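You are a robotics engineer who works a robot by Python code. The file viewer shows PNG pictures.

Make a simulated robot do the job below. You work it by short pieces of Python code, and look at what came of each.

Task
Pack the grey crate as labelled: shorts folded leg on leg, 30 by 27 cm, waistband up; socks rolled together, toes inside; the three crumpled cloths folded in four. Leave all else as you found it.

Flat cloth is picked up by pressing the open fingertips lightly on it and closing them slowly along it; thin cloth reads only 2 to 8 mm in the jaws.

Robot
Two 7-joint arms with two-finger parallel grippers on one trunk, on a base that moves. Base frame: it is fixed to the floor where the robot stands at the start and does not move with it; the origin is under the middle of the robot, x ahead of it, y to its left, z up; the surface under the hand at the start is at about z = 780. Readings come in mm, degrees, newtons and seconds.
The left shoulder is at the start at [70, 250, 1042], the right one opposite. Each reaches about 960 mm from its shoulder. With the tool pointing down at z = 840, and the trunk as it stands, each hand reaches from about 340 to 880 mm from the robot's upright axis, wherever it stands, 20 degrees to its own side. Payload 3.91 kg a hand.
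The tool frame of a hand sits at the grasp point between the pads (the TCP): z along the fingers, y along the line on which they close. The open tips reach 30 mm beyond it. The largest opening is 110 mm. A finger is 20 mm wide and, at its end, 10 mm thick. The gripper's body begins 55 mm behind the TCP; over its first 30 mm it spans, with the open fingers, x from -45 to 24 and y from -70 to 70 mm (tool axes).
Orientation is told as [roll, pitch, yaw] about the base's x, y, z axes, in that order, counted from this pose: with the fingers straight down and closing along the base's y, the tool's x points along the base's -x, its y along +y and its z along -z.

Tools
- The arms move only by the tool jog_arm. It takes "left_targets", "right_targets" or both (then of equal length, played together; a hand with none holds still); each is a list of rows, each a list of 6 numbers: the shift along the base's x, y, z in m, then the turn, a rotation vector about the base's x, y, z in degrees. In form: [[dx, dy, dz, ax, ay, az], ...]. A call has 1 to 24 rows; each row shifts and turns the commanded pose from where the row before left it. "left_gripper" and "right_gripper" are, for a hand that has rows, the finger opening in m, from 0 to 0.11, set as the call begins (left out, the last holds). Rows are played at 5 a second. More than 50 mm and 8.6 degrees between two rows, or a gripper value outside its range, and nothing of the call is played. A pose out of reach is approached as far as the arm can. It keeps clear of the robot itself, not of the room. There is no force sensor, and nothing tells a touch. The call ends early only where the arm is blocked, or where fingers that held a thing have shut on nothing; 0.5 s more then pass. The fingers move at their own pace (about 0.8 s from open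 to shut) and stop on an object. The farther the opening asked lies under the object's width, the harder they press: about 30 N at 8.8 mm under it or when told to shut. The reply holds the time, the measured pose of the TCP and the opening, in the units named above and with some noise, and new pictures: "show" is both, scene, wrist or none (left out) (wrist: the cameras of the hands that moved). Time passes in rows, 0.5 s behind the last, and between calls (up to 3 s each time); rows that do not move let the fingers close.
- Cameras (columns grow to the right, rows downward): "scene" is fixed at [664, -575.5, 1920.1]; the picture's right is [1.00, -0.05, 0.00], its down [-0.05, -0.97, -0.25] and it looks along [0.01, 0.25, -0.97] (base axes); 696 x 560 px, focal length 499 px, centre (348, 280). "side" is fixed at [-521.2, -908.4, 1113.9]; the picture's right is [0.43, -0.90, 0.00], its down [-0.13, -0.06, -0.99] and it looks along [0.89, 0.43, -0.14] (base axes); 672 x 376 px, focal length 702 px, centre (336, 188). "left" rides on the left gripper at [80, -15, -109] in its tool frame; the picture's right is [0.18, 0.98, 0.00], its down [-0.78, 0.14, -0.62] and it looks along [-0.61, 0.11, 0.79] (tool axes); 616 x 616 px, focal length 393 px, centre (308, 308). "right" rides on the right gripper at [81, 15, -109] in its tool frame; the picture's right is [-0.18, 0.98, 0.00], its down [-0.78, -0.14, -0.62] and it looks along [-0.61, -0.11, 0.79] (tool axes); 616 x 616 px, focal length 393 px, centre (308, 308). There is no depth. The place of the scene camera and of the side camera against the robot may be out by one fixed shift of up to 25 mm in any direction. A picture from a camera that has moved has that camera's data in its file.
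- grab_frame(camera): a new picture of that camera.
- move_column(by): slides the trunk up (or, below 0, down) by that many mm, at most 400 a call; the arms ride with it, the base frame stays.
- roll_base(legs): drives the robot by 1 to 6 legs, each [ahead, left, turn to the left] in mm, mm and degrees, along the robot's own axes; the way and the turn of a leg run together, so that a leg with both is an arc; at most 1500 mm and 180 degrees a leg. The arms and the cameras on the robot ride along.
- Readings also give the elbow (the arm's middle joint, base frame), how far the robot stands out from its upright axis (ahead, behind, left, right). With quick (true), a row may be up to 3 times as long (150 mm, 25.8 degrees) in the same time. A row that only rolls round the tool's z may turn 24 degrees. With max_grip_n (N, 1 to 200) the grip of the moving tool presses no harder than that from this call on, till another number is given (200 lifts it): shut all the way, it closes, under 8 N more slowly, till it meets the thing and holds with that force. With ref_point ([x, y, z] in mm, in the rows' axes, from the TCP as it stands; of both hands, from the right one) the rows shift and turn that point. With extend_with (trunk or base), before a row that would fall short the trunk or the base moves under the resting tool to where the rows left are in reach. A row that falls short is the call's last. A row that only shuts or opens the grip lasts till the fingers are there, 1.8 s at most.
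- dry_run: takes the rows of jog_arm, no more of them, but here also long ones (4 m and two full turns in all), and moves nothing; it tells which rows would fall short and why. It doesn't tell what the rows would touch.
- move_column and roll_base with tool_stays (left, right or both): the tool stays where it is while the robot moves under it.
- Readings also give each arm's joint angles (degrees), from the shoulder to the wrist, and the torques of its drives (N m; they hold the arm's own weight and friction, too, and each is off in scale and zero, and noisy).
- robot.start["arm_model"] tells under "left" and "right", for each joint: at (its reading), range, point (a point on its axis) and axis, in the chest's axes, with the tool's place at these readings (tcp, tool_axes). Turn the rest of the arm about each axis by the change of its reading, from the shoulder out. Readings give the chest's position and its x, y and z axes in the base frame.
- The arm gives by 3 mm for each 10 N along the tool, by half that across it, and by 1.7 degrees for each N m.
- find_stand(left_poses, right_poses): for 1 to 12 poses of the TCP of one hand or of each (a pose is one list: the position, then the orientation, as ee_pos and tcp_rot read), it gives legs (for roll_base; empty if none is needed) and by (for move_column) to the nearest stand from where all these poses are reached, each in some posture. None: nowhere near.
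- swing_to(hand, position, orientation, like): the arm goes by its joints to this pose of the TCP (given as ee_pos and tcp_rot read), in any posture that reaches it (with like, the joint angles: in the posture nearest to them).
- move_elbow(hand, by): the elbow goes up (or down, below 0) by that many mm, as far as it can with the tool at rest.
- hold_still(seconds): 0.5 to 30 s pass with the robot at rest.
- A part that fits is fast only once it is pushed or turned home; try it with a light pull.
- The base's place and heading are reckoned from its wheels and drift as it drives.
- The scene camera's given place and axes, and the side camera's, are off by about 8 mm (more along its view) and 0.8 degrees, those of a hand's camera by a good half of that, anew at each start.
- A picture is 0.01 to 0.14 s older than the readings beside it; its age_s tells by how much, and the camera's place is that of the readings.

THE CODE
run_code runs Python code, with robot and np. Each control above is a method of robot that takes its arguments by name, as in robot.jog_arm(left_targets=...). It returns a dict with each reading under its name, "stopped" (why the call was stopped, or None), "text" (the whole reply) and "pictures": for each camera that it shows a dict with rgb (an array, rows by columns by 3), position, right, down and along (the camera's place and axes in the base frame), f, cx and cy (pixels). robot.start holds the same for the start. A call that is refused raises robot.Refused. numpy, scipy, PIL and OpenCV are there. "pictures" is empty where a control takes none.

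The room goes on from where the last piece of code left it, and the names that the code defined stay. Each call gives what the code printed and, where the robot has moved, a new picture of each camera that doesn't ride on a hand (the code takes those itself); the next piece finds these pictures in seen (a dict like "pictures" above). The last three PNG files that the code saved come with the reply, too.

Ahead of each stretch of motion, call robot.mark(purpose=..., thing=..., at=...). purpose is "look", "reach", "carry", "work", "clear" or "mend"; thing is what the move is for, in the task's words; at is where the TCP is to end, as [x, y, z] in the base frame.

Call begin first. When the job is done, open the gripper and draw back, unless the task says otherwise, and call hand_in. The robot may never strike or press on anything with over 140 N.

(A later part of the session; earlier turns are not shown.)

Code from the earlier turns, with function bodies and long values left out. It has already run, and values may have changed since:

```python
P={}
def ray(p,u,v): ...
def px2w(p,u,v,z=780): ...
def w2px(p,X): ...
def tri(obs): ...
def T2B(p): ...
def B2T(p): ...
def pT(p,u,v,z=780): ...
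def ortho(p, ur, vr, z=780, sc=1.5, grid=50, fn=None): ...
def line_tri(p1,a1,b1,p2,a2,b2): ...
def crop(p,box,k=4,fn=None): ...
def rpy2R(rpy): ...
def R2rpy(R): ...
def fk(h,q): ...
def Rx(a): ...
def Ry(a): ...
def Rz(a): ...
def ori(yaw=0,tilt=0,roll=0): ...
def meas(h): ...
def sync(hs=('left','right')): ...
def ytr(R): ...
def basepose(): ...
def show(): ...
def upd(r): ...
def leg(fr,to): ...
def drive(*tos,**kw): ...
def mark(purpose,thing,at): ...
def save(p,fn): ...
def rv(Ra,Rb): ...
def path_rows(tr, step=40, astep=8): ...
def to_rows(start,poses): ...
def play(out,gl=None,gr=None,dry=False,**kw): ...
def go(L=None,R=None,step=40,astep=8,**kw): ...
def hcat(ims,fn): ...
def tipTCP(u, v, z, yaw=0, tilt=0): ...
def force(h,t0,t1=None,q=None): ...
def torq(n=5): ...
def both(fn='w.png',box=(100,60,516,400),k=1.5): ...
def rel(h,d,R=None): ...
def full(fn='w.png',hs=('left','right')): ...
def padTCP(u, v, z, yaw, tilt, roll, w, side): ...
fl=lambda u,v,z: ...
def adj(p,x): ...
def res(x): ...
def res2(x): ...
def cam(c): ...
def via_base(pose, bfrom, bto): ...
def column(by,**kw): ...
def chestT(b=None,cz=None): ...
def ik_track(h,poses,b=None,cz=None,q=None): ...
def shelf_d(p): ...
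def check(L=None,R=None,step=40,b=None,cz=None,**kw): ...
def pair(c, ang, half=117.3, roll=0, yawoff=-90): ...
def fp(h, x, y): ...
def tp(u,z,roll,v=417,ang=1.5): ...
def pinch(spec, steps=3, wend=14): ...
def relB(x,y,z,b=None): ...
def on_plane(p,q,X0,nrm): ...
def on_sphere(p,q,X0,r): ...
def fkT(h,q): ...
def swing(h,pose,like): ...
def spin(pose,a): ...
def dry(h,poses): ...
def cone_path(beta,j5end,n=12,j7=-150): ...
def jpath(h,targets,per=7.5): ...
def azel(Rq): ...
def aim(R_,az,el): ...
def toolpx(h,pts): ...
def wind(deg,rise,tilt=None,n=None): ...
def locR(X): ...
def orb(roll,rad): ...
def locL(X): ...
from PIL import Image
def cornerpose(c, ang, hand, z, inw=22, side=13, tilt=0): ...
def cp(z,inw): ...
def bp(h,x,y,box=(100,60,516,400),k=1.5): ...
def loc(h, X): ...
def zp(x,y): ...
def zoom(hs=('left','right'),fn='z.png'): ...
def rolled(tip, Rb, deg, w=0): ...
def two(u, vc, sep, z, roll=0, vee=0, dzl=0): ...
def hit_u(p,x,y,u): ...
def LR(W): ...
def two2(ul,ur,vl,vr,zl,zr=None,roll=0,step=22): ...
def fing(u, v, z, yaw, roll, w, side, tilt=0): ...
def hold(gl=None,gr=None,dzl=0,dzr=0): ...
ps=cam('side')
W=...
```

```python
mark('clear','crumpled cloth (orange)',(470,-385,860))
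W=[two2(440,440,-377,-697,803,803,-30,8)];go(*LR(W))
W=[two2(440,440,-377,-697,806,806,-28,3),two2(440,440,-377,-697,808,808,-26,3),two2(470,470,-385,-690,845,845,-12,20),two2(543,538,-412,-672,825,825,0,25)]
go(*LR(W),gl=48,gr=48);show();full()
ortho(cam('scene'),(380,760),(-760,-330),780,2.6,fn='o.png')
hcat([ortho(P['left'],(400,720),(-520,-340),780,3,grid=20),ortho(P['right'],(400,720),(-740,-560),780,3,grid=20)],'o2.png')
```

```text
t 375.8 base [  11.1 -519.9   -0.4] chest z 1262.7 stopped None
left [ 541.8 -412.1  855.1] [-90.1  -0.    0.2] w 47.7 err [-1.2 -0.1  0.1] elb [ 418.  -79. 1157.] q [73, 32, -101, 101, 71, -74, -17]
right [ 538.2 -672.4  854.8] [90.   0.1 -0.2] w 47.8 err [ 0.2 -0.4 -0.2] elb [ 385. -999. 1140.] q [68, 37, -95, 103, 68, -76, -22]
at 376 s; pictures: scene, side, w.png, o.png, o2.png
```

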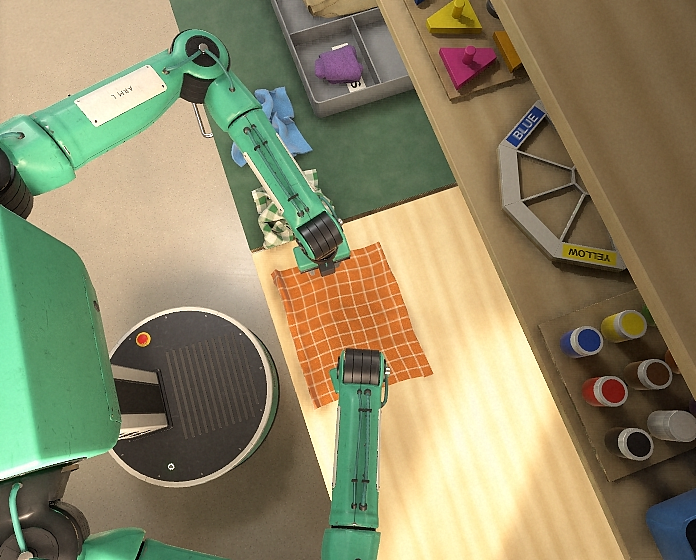

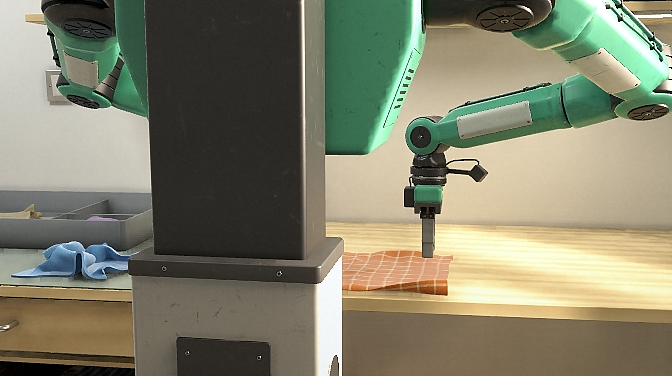

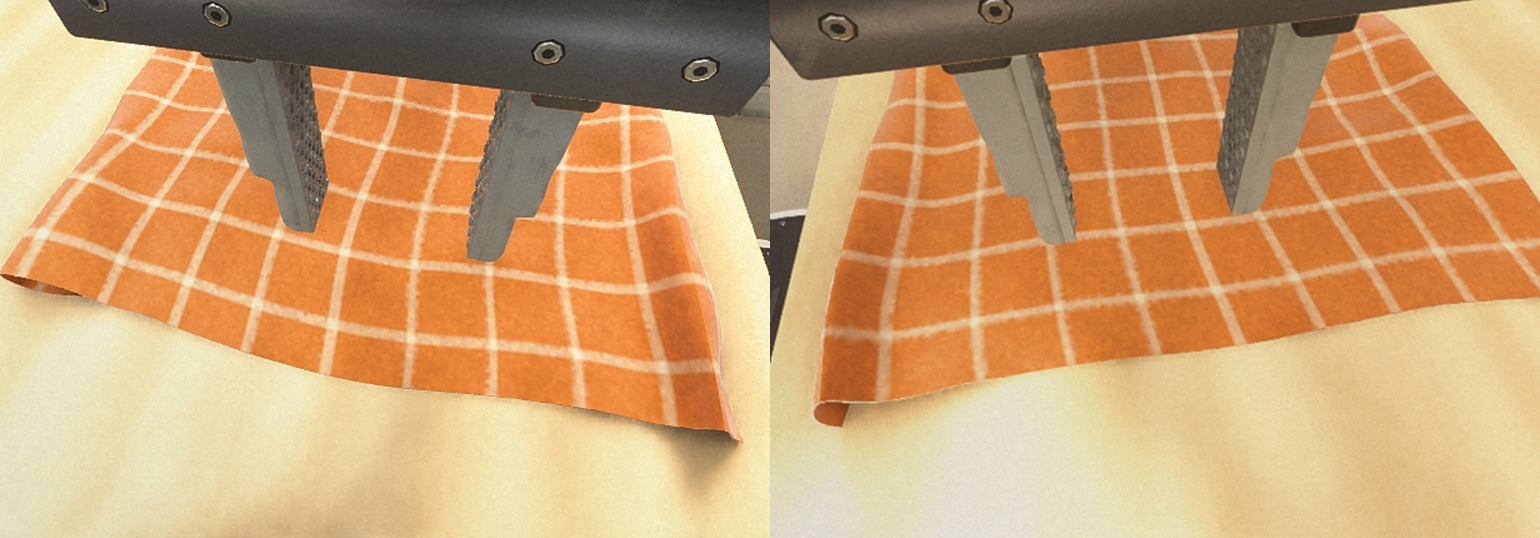

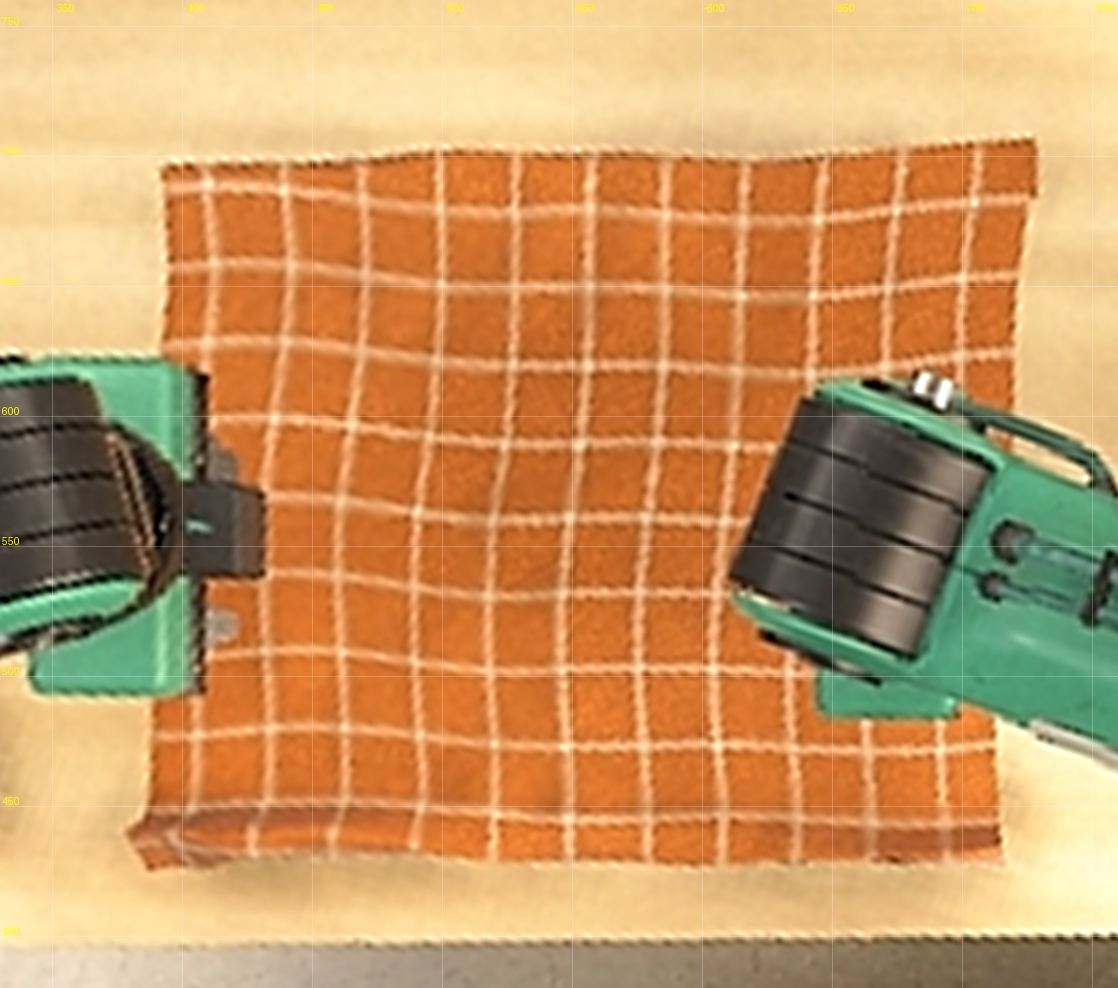

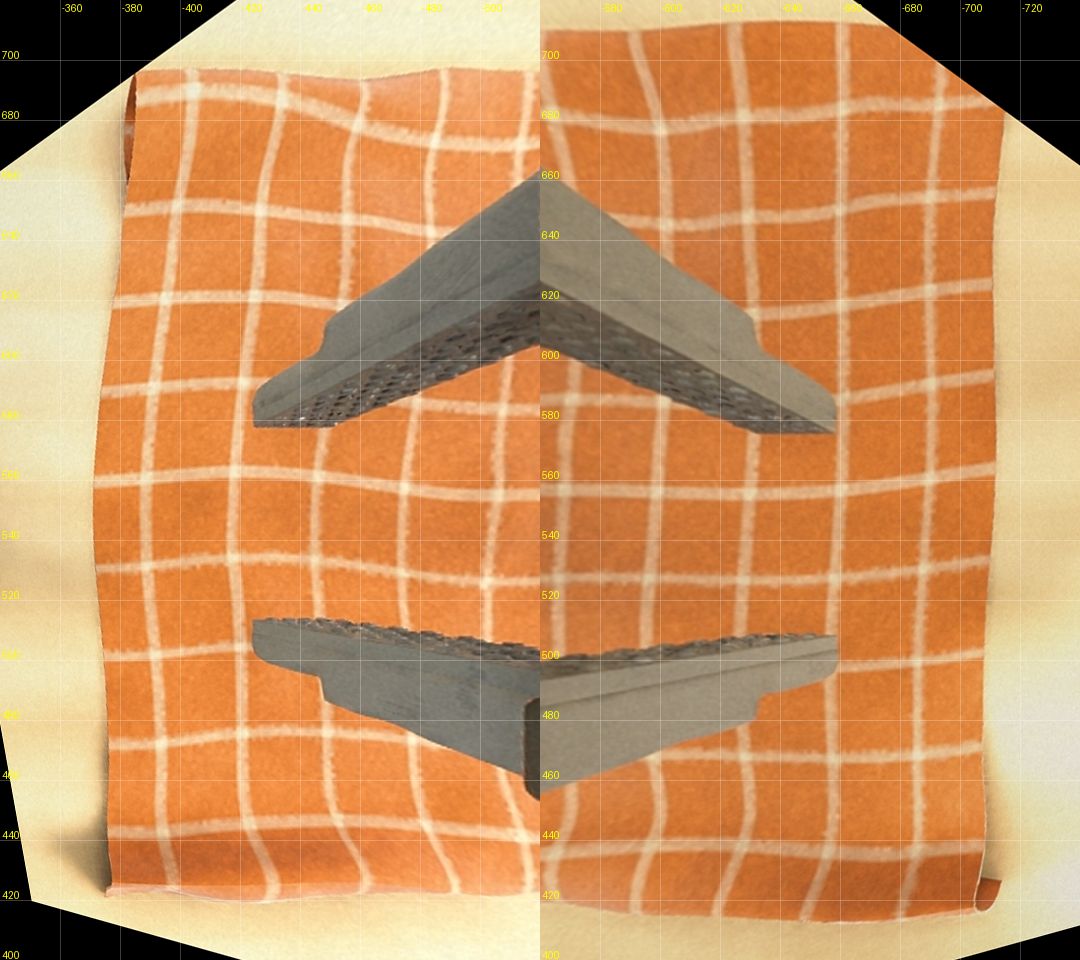

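```python
W=[two2(562,558.5,-405,-678,795,795,0,20),two2(562,558.5,-405,-678,776.8,777.6,0,8)]
mark('reach','crumpled cloth (orange), middle line',W[-1][0][0])
go(*LR(W));show();zoom(fn='z0.png')
hold(32,32);zoom();show()
```

```text
t 377.2 base [  11.1 -519.9   -0.4] chest z 1262.4 stopped None
left [ 560.7 -405.2  808.4] [-90.2   0.1   0.1] w 47.7 err [-1.3 -0.2  1.6] elb [ 417.  -90. 1138.] q [70, 30, -103, 93, 70, -69, -21]
right [ 558.2 -678.   809.4] [90.1  0.1 -0.2] w 47.8 err [-0.3  0.   1.8] elb [ 385. -986. 1120.] q [65, 35, -96, 95, 67, -72, -26]
t 382.4 base [  11.1 -519.9   -0.4] chest z 1262.2 stopped None
left [ 560.7 -405.5  808.3] [-90.2  -0.   -0.1] w 31.8 err [-1.3 -0.5  1.5] elb [ 419.  -90. 1137.] q [70, 30, -103, 93, 70, -69, -21]
right [ 558.7 -677.4  809.4] [89.9  0.1 -0.2] w 32.3 err [0.2 0.6 1.8] elb [ 385. -986. 1119.] q [65, 35, -96, 95, 67, -72, -26]
at 382 s; pictures: scene, side, z0.png, z.png
```

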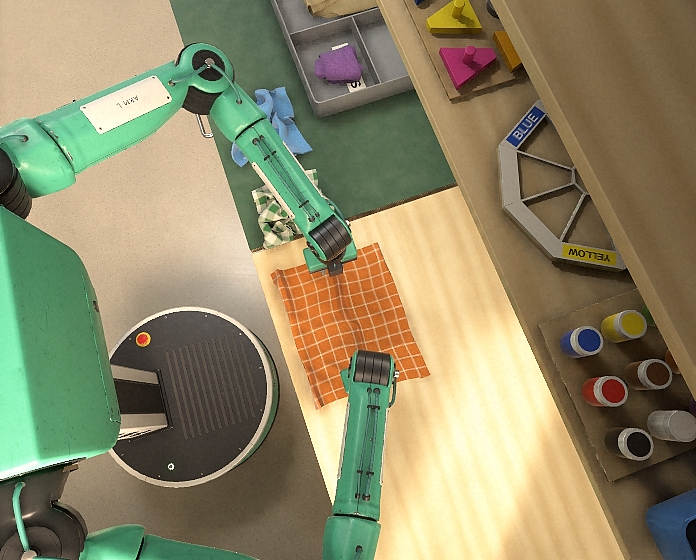

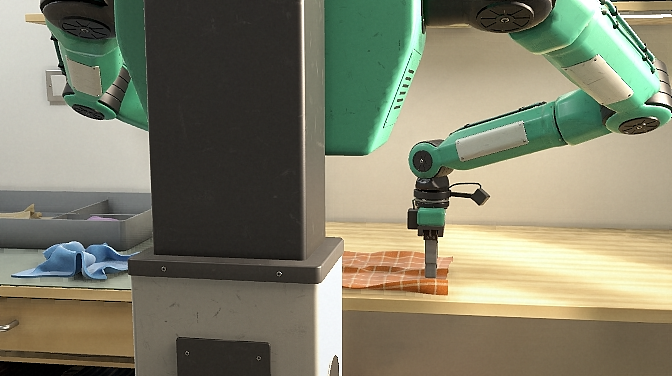

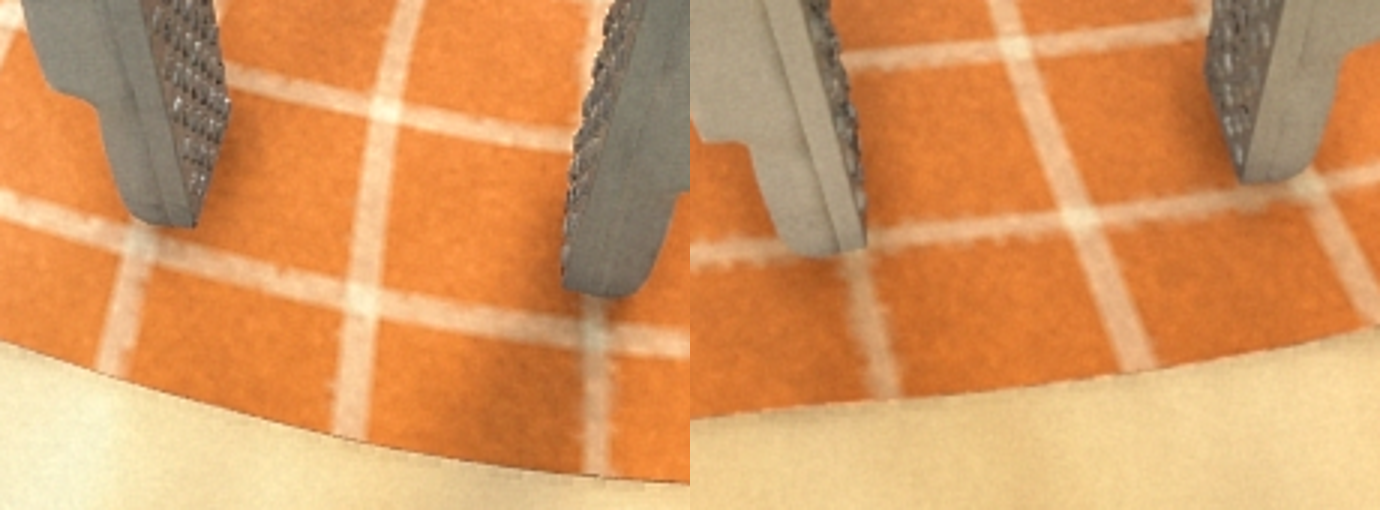

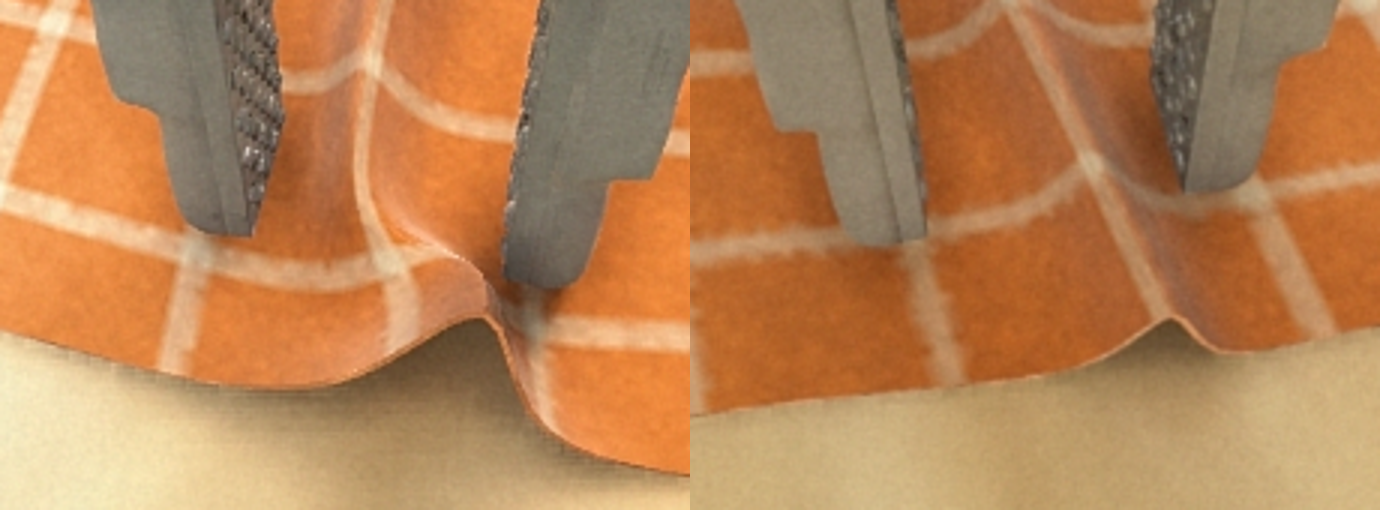

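```python
hold(16,16);hold(0,0);show()
W=[two2(560,558,-405,-678,830,830,0,20),two2(530,530,-404,-679,910,910,0,25),two2(470,470,-404,-679,965,965,0,25)]
mark('work','crumpled cloth (orange): first fold',W[-1][0][0])
go(*LR(W));show();full()
ps=cam('side')
Image.fromarray(ps['rgb']).crop((320,150,480,300)).resize((960,900),Image.BICUBIC).save('z.png')
```

```text
t 385.1 base [  11.1 -519.9   -0.4] chest z 1262.2 stopped None
left [ 561.2 -405.9  808.6] [-90.1  -0.    0. ] w 1.9 err [-0.8 -0.9  1.8] elb [ 418.  -92. 1137.] q [70, 30, -103, 93, 70, -69, -21]
right [ 559.  -677.5  809.4] [89.9 -0.  -0.2] w 1.9 err [0.5 0.5 1.8] elb [ 385. -986. 1119.] q [65, 35, -96, 95, 67, -72, -26]
t 388.5 base [  11.1 -519.9   -0.4] chest z 1261.7 stopped None
left [ 469.1 -404.2  995.3] [-90.1   0.1   0. ] w 1.9 err [-0.9 -0.2  0.3] elb [ 408.  -39. 1223.] q [84, 38, -95, 122, 81, -85, -6]
right [ 469.3 -678.9  995.1] [89.8  0.2 -0.1] w 1.9 err [-0.7  0.1  0.1] elb [  371. -1038.  1201.] q [78, 44, -89, 123, 79, -88, -11]
at 390 s; pictures: scene, side, w.png, z.png
```

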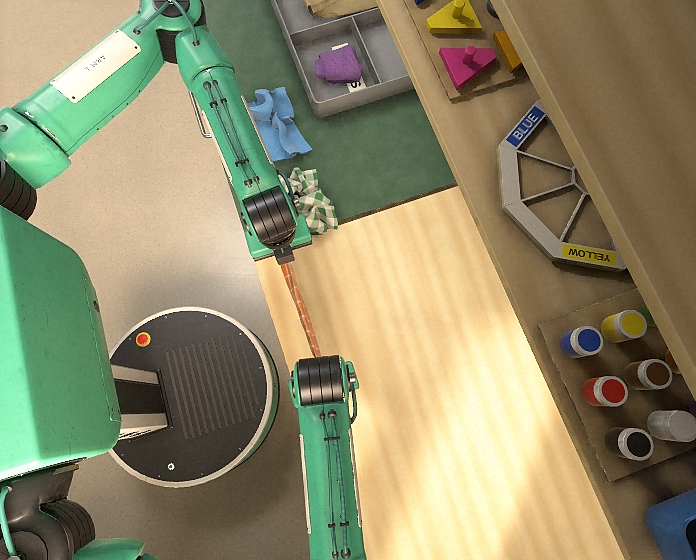

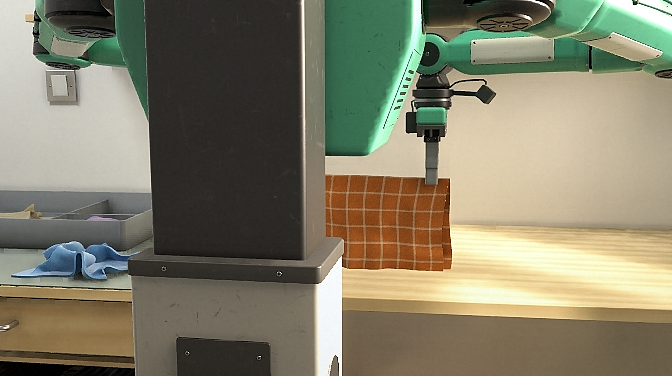

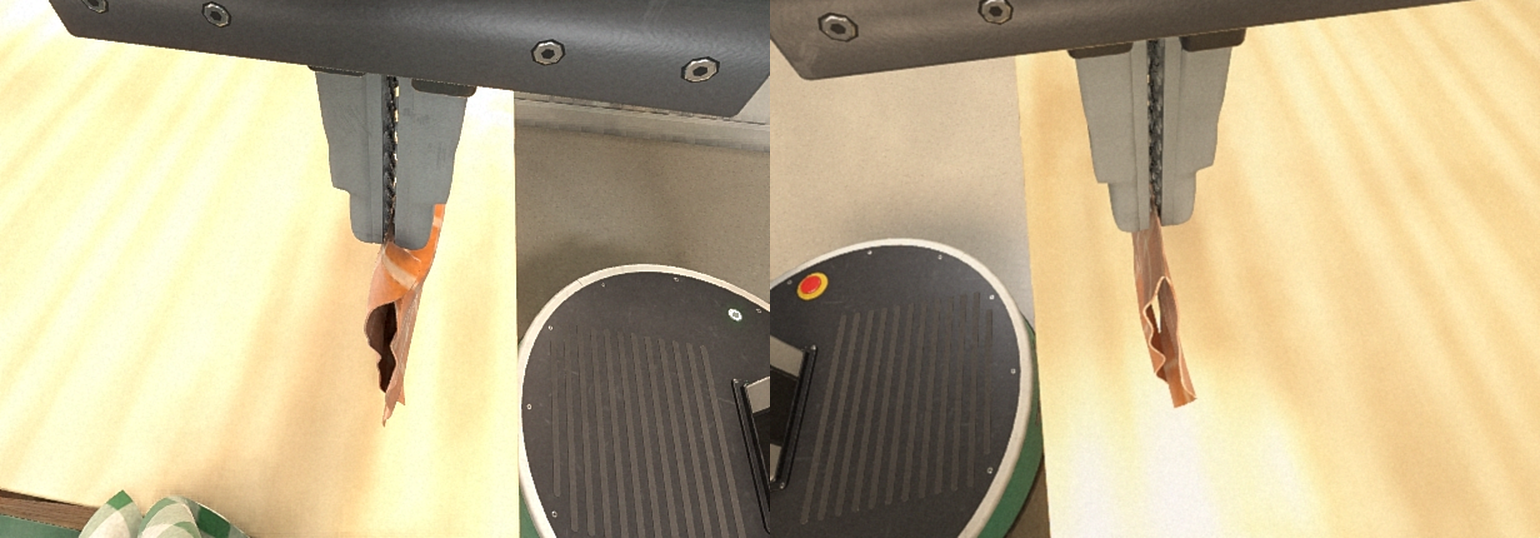

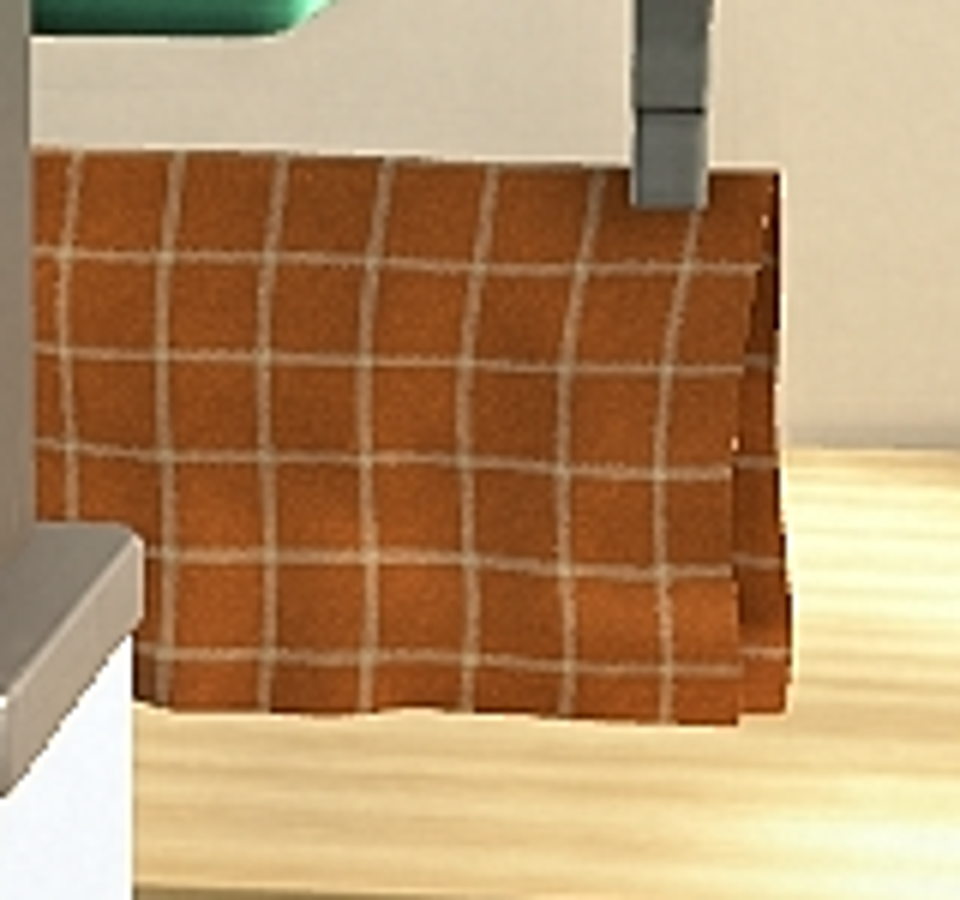

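```python
W=[two2(400,400,-404,-679,955,955,0,25),two2(374,374,-404,-679,935,935,0,20),two2(374,374,-404,-679,893,893,0,20),two2(470,470,-404,-679,885,885,-8,22),two2(560,560,-404,-679,836,836,-20,22),two2(618,618,-404,-679,792,792,-30,16)]
check(*LR(W))
mark('work','crumpled cloth (orange): first fold',W[-1][0][0])
go(*LR(W));show();full()
ortho(cam('scene'),(400,720),(-760,-330),780,3,fn='o.png')
```

```text
left n 23 ikerr 0 shelf: elb 321 wr 244 cam 325 | elb vmin -201 zmin 1123 cam zmin 912 end [ 452. -201. 1123.] | lim [ 87.  36.  44.  10.  63.  23. 118.] q [ 69.  13. -98.  50. 101. -92. -54.]
right n 23 ikerr 0 shelf: elb 337 wr 244 cam 325 | elb vmin -1048 zmin 1115 cam zmin 912 end [ 439. -869. 1115.] | lim [ 93.  40.  50.   8.  68.  21. 116.] q [ 68.  17. -93.  51.  96. -94. -56.]
dry 23 every row is in reach
t 395.5 base [  11.1 -519.9   -0.4] chest z 1262.4 stopped None
left [ 633.1 -404.   818. ] [-90.2   0.2 -29.6] w 1.9 err [0.1 0.  0. ] elb [ 449. -192. 1123.] q [69, 14, -96, 52, 99, -92, -52]
right [ 633.7 -678.1  817.7] [90.1 -0.1 29.8] w 1.9 err [ 0.7  0.9 -0.3] elb [ 436. -875. 1113.] q [67, 18, -91, 53, 94, -95, -55]
at 396 s; pictures: scene, side, w.png, o.png
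```

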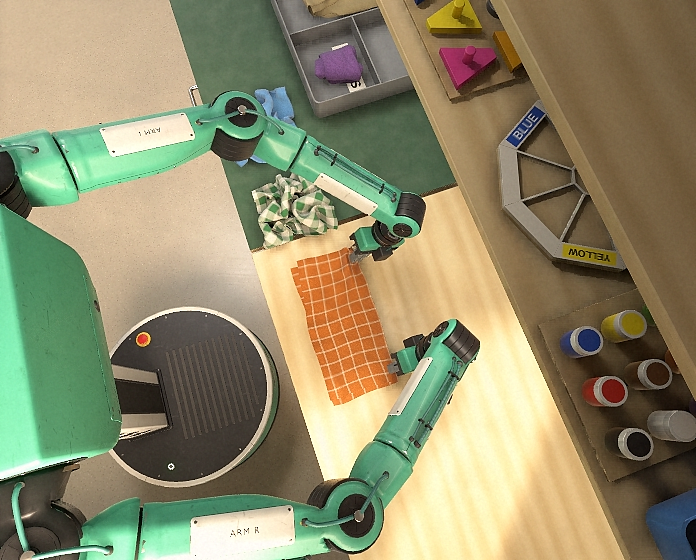

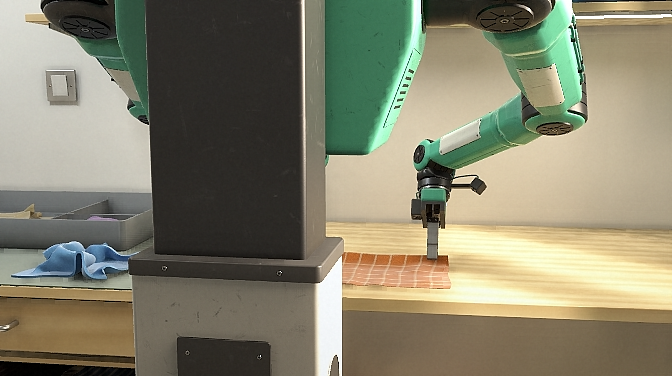

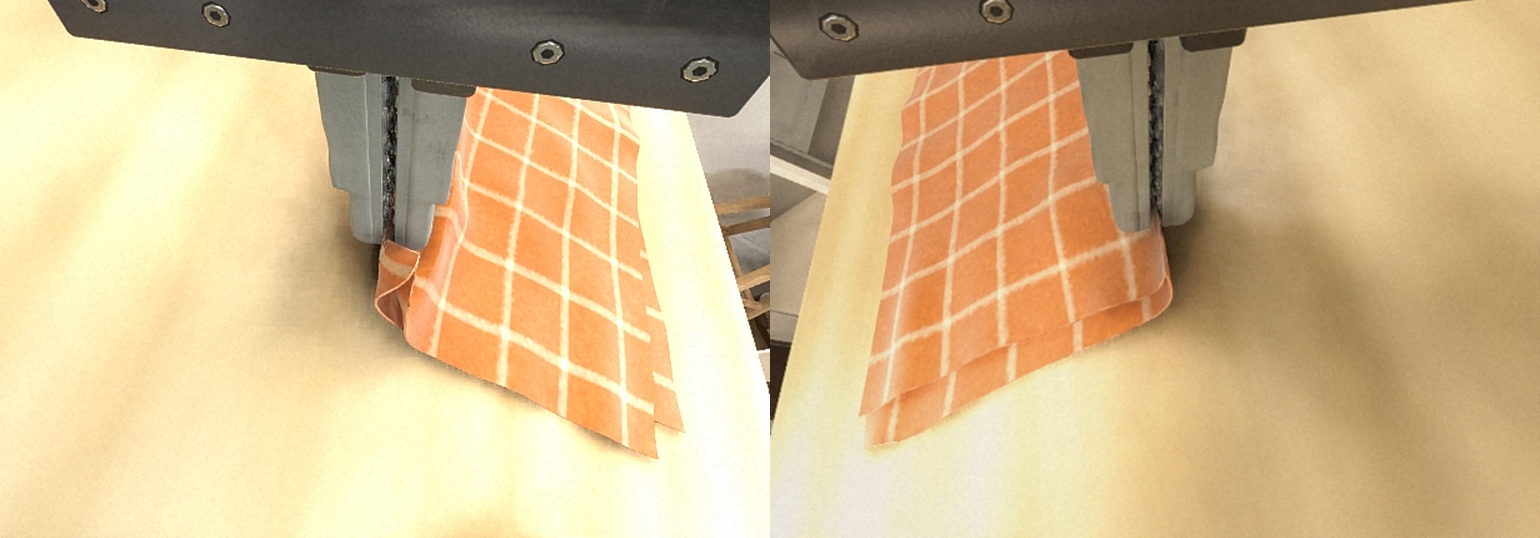

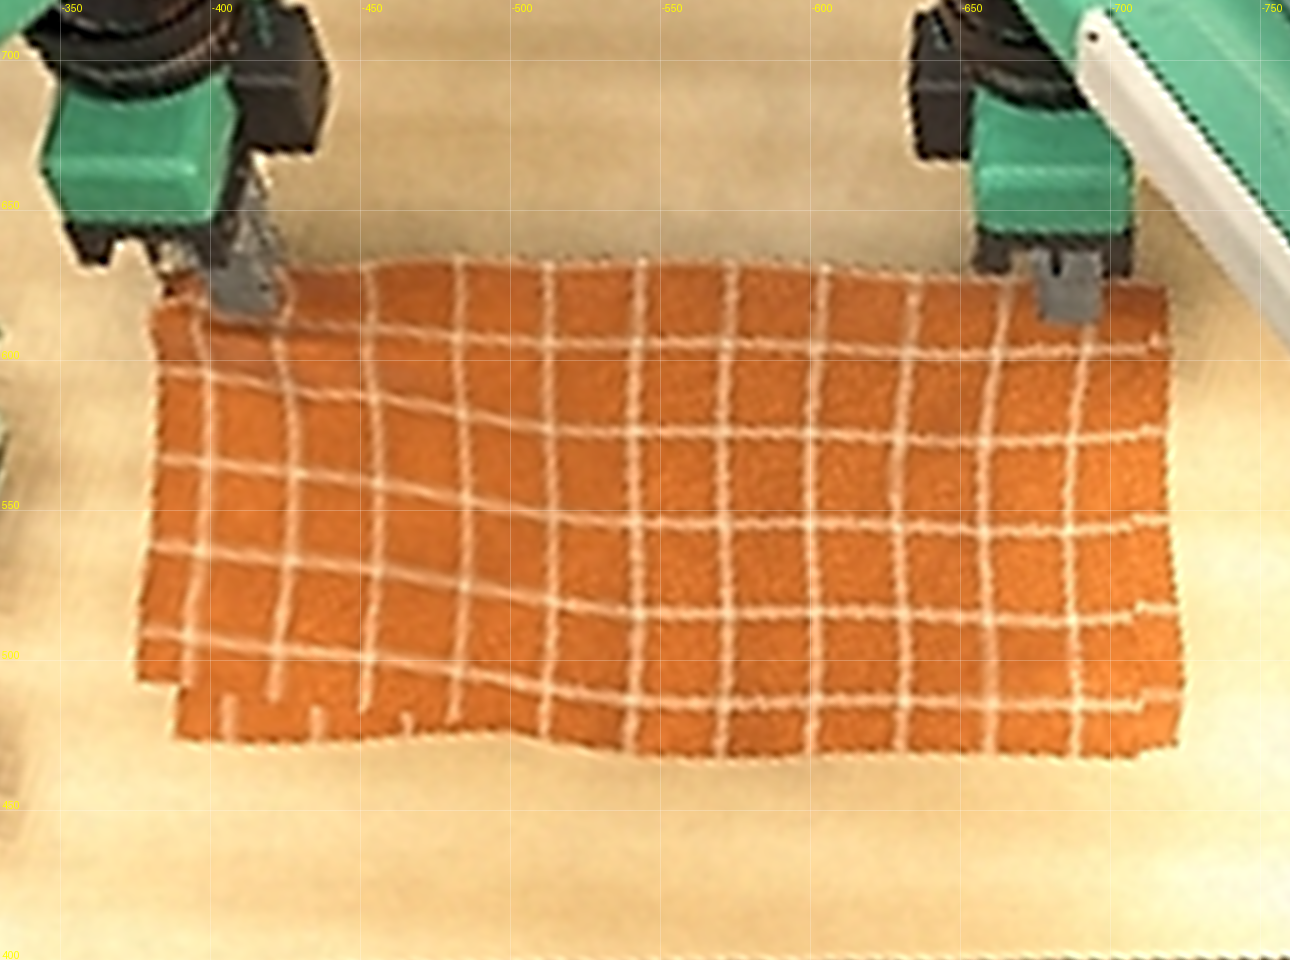

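```python
W=[two2(622,622,-404,-679,792,792,-28,4),two2(636,636,-402,-679,791,791,-20,8),two2(655,655,-402,-679,792,792,-12,12),two2(660,655,-404,-677,825,825,-5,20)]
mark('clear','crumpled cloth (orange)',W[-1][0][0])
go(*LR(W),gl=14,gr=14);show();full()
ortho(cam('scene'),(400,720),(-760,-330),780,3,fn='o.png')
```

```text
t 398.1 base [  11.1 -519.9   -0.4] chest z 1263.6 stopped None
left [ 661.  -403.2  854.7] [-90.2   0.2  -5.1] w 14.1 err [-1.6  0.8 -0.2] elb [ 447. -135. 1167.] q [76, 23, -100, 73, 86, -74, -38]
right [ 656.5 -676.1  855.4] [89.8 -0.   4.9] w 14.1 err [-1.1  0.9  0.5] elb [ 425. -937. 1148.] q [72, 27, -93, 76, 80, -78, -40]
at 398 s; pictures: scene, side, w.png, o.png
```

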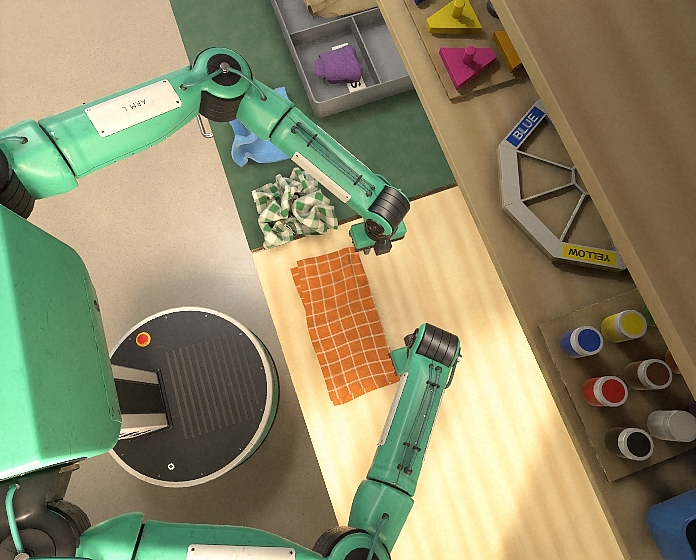

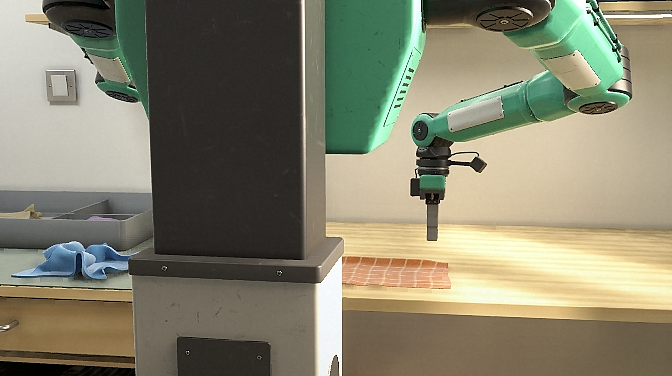

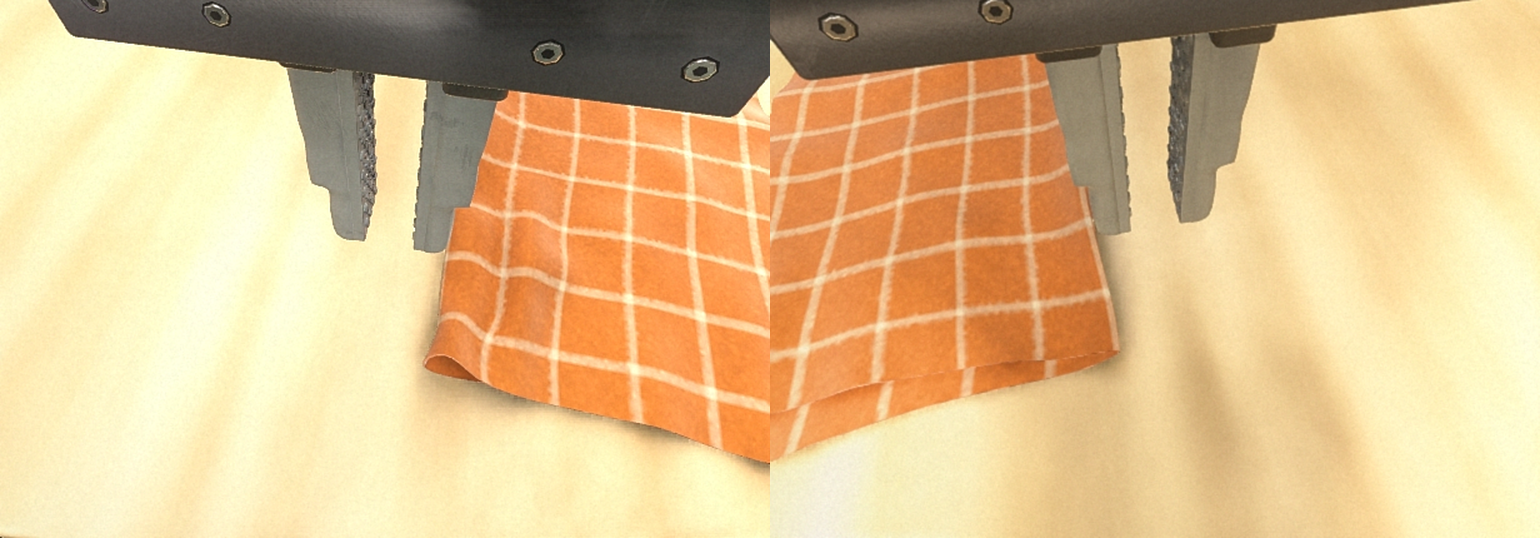

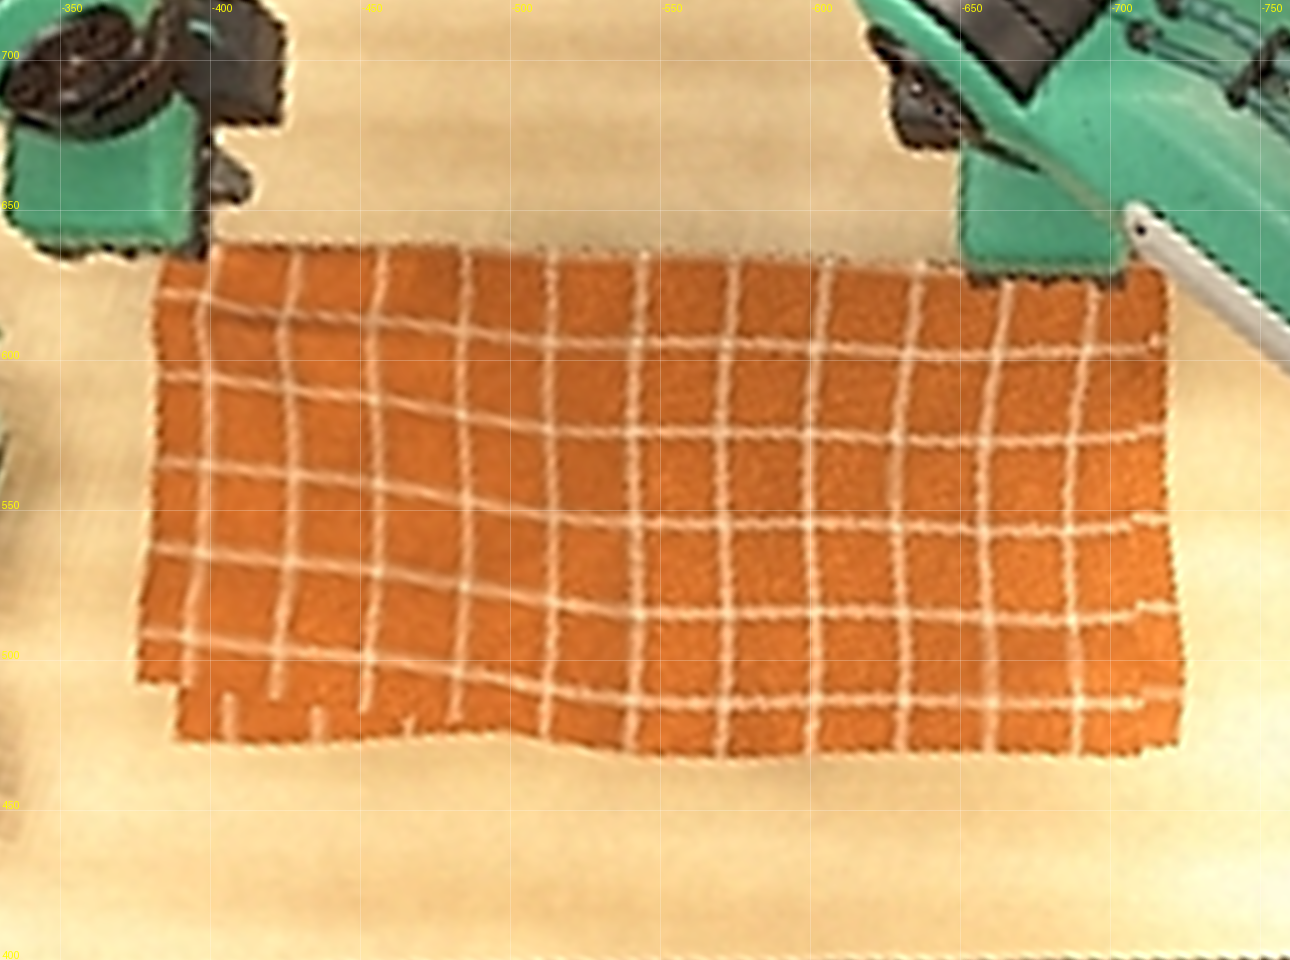

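```python
def duo(c,ang,sep,z,roll=0,vee=4):
    # fingertips' centre c=(u,v); ang=0: side by side (left at +v); ang=-90: left hand is the far one
    out=[]
    for s,yw in((1,-90),(-1,90)):
        R=Rz(ang)@Ry(-roll)@ori(yw,vee,0)
        out.append((np.array([c[0],c[1],z])+Rz(ang)@np.array([0,s*sep/2,0])-R[:,2]*30,R))
    return out
h=duo((550,-535),-90,120,812)
L=[tipTCP(650,-450,835,-140,2),tipTCP(625,-505,828,-175,4),h[0]]
R=[tipTCP(560,-665,835,50,2),tipTCP(490,-590,828,8,4),h[1]]
check(L,R)
mark('reach','crumpled cloth (orange), middle of the strip',h[0][0])
go(L,R,gl=52,gr=52);show();full()
Image.fromarray(cam('scene')['rgb']).crop((240,200,460,420)).resize((880,880),Image.BICUBIC).save('z.png')
hcat([ortho(P['left'],(520,680),(-620,-460),781,4,grid=20),ortho(P['right'],(440,600),(-620,-460),781,4,grid=20)],'o2.png')
```

```text
left n 15 ikerr 0 shelf: elb 292 wr 225 cam 292 | elb vmin -225 zmin 1157 cam zmin 945 end [ 466. -225. 1157.] | lim [93. 33. 44. 68. 79. 41. 57.] q [  75.   10. -103.   72.   84.  -72. -115.]
right n 15 ikerr 0 shelf: elb 342 wr 232 cam 313 | elb vmin -990 zmin 1069 cam zmin 945 end [ 405. -897. 1069.] | lim [99. 44. 54. 37. 85. 30. 90.] q [ 59.  21. -90. 102.  56. -85.  82.]
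dry 15 every row is in reach
t 402.1 base [  11.1 -519.9   -0.4] chest z 1262.3 stopped None
left [ 610.8 -534.1  842.8] [-179.9    4.1    0.1] w 52.0 err [-1.3  0.9  0.9] elb [ 465. -219. 1157.] q [75, 10, -103, 74, 84, -73, -114]
right [ 488.  -535.1  843. ] [ 0.1  3.8 -0.3] w 52.0 err [ 0.1 -0.1  1.1] elb [ 409. -898. 1073.] q [60, 21, -90, 103, 56, -85, 83]
at 402 s; pictures: scene, side, w.png, z.png, o2.png
```

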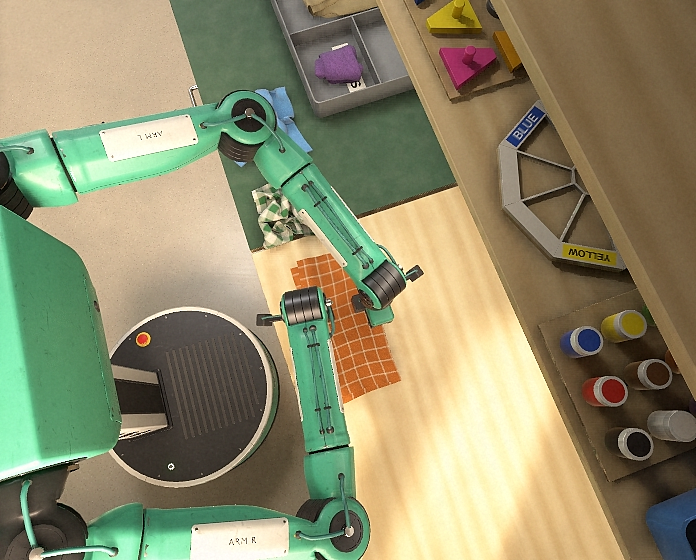

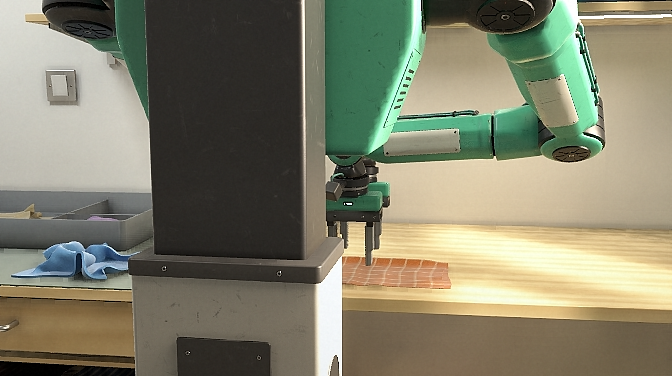

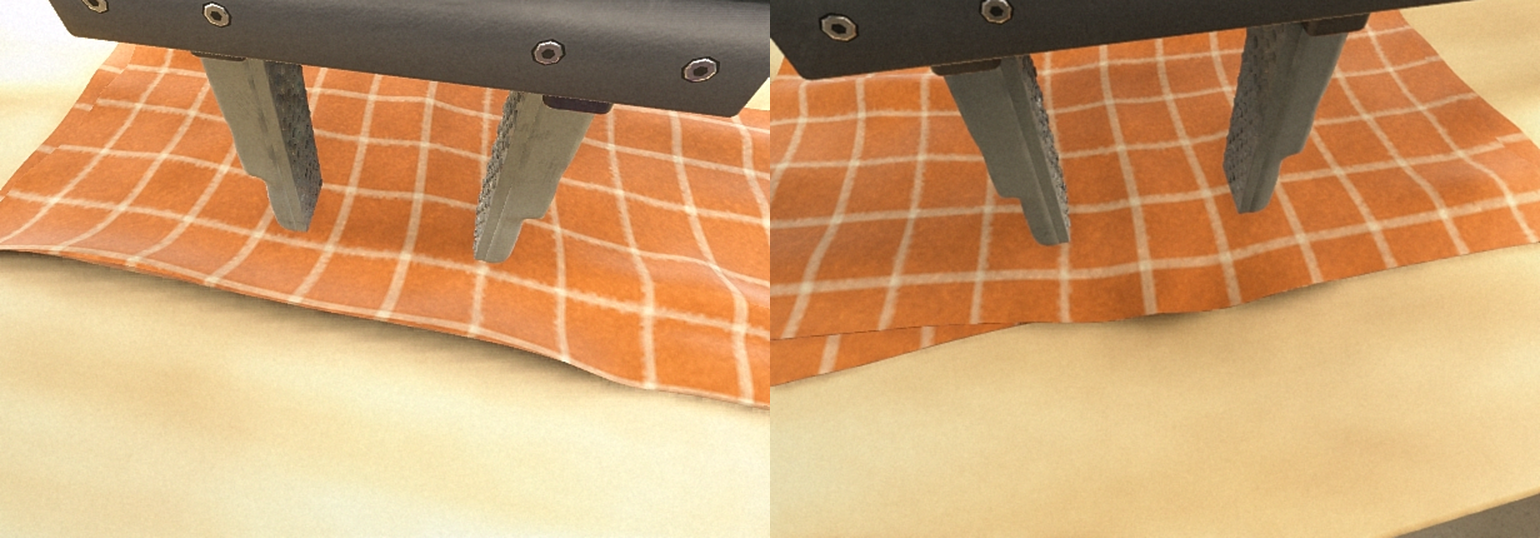

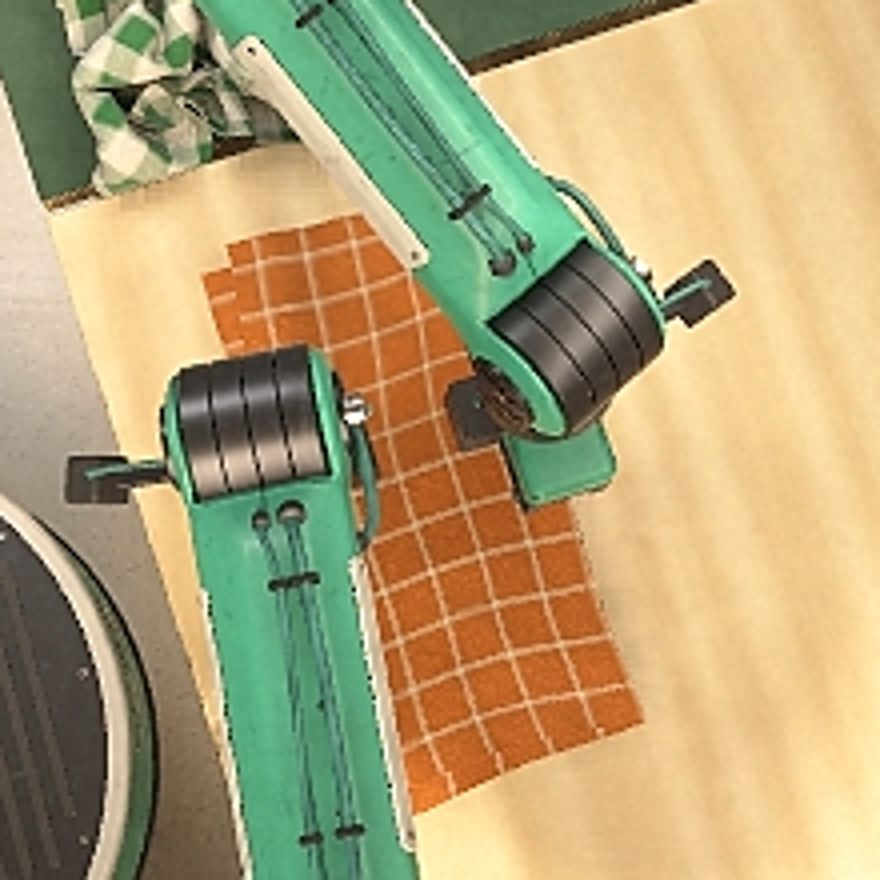

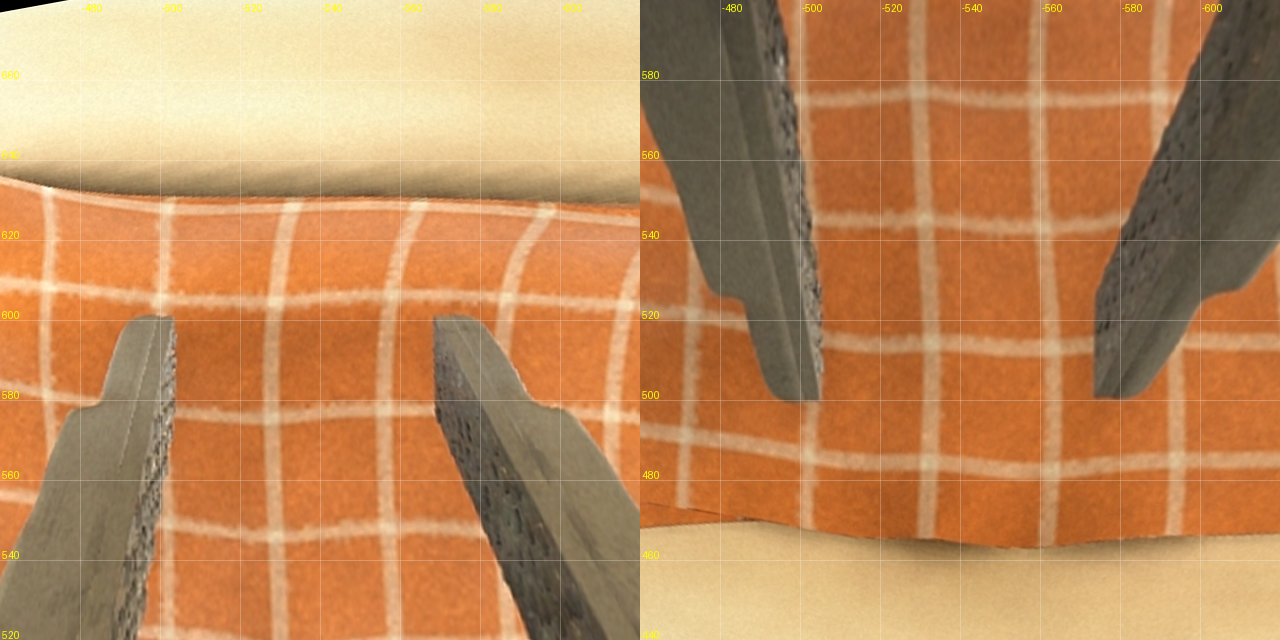

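```python
L=[tipTCP(612,-531,790,-180,0)+(15,),tipTCP(612,-531,777.3,-180,0)+(6,)];R=[tipTCP(489,-537,790,0,0)+(15,),tipTCP(489,-537,778.3,0,0)+(6,)]
mark('reach','crumpled cloth (orange), middle of the strip',L[-1][0])
go(L,R);show();hold(36,36);zoom();show()
```

```text
t 403.4 base [  11.1 -519.9   -0.4] chest z 1262.3 stopped None
left [ 610.7 -530.6  808.9] [-179.9    0.1    0.1] w 52.0 err [-1.3  0.4  1.6] elb [ 462. -221. 1144.] q [73, 10, -106, 73, 79, -68, -112]
right [ 489.1 -537.   810.8] [-0.1 -0.1 -0.3] w 51.8 err [0.1 0.  2.5] elb [ 402. -893. 1059.] q [58, 20, -91, 98, 58, -83, 80]
t 408.7 base [  11.1 -519.9   -0.4] chest z 1262.2 stopped None
left [ 610.7 -530.7  808.8] [180.    0.2  -0.2] w 35.2 err [-1.3  0.3  1.5] elb [ 462. -222. 1144.] q [74, 10, -106, 73, 79, -68, -112]
right [ 488.9 -537.1  810.7] [-0.2  0.1 -0.1] w 36.2 err [-0.1 -0.1  2.4] elb [ 402. -894. 1058.] q [58, 20, -90, 98, 58, -83, 80]
at 409 s; pictures: scene, side, z.png
```

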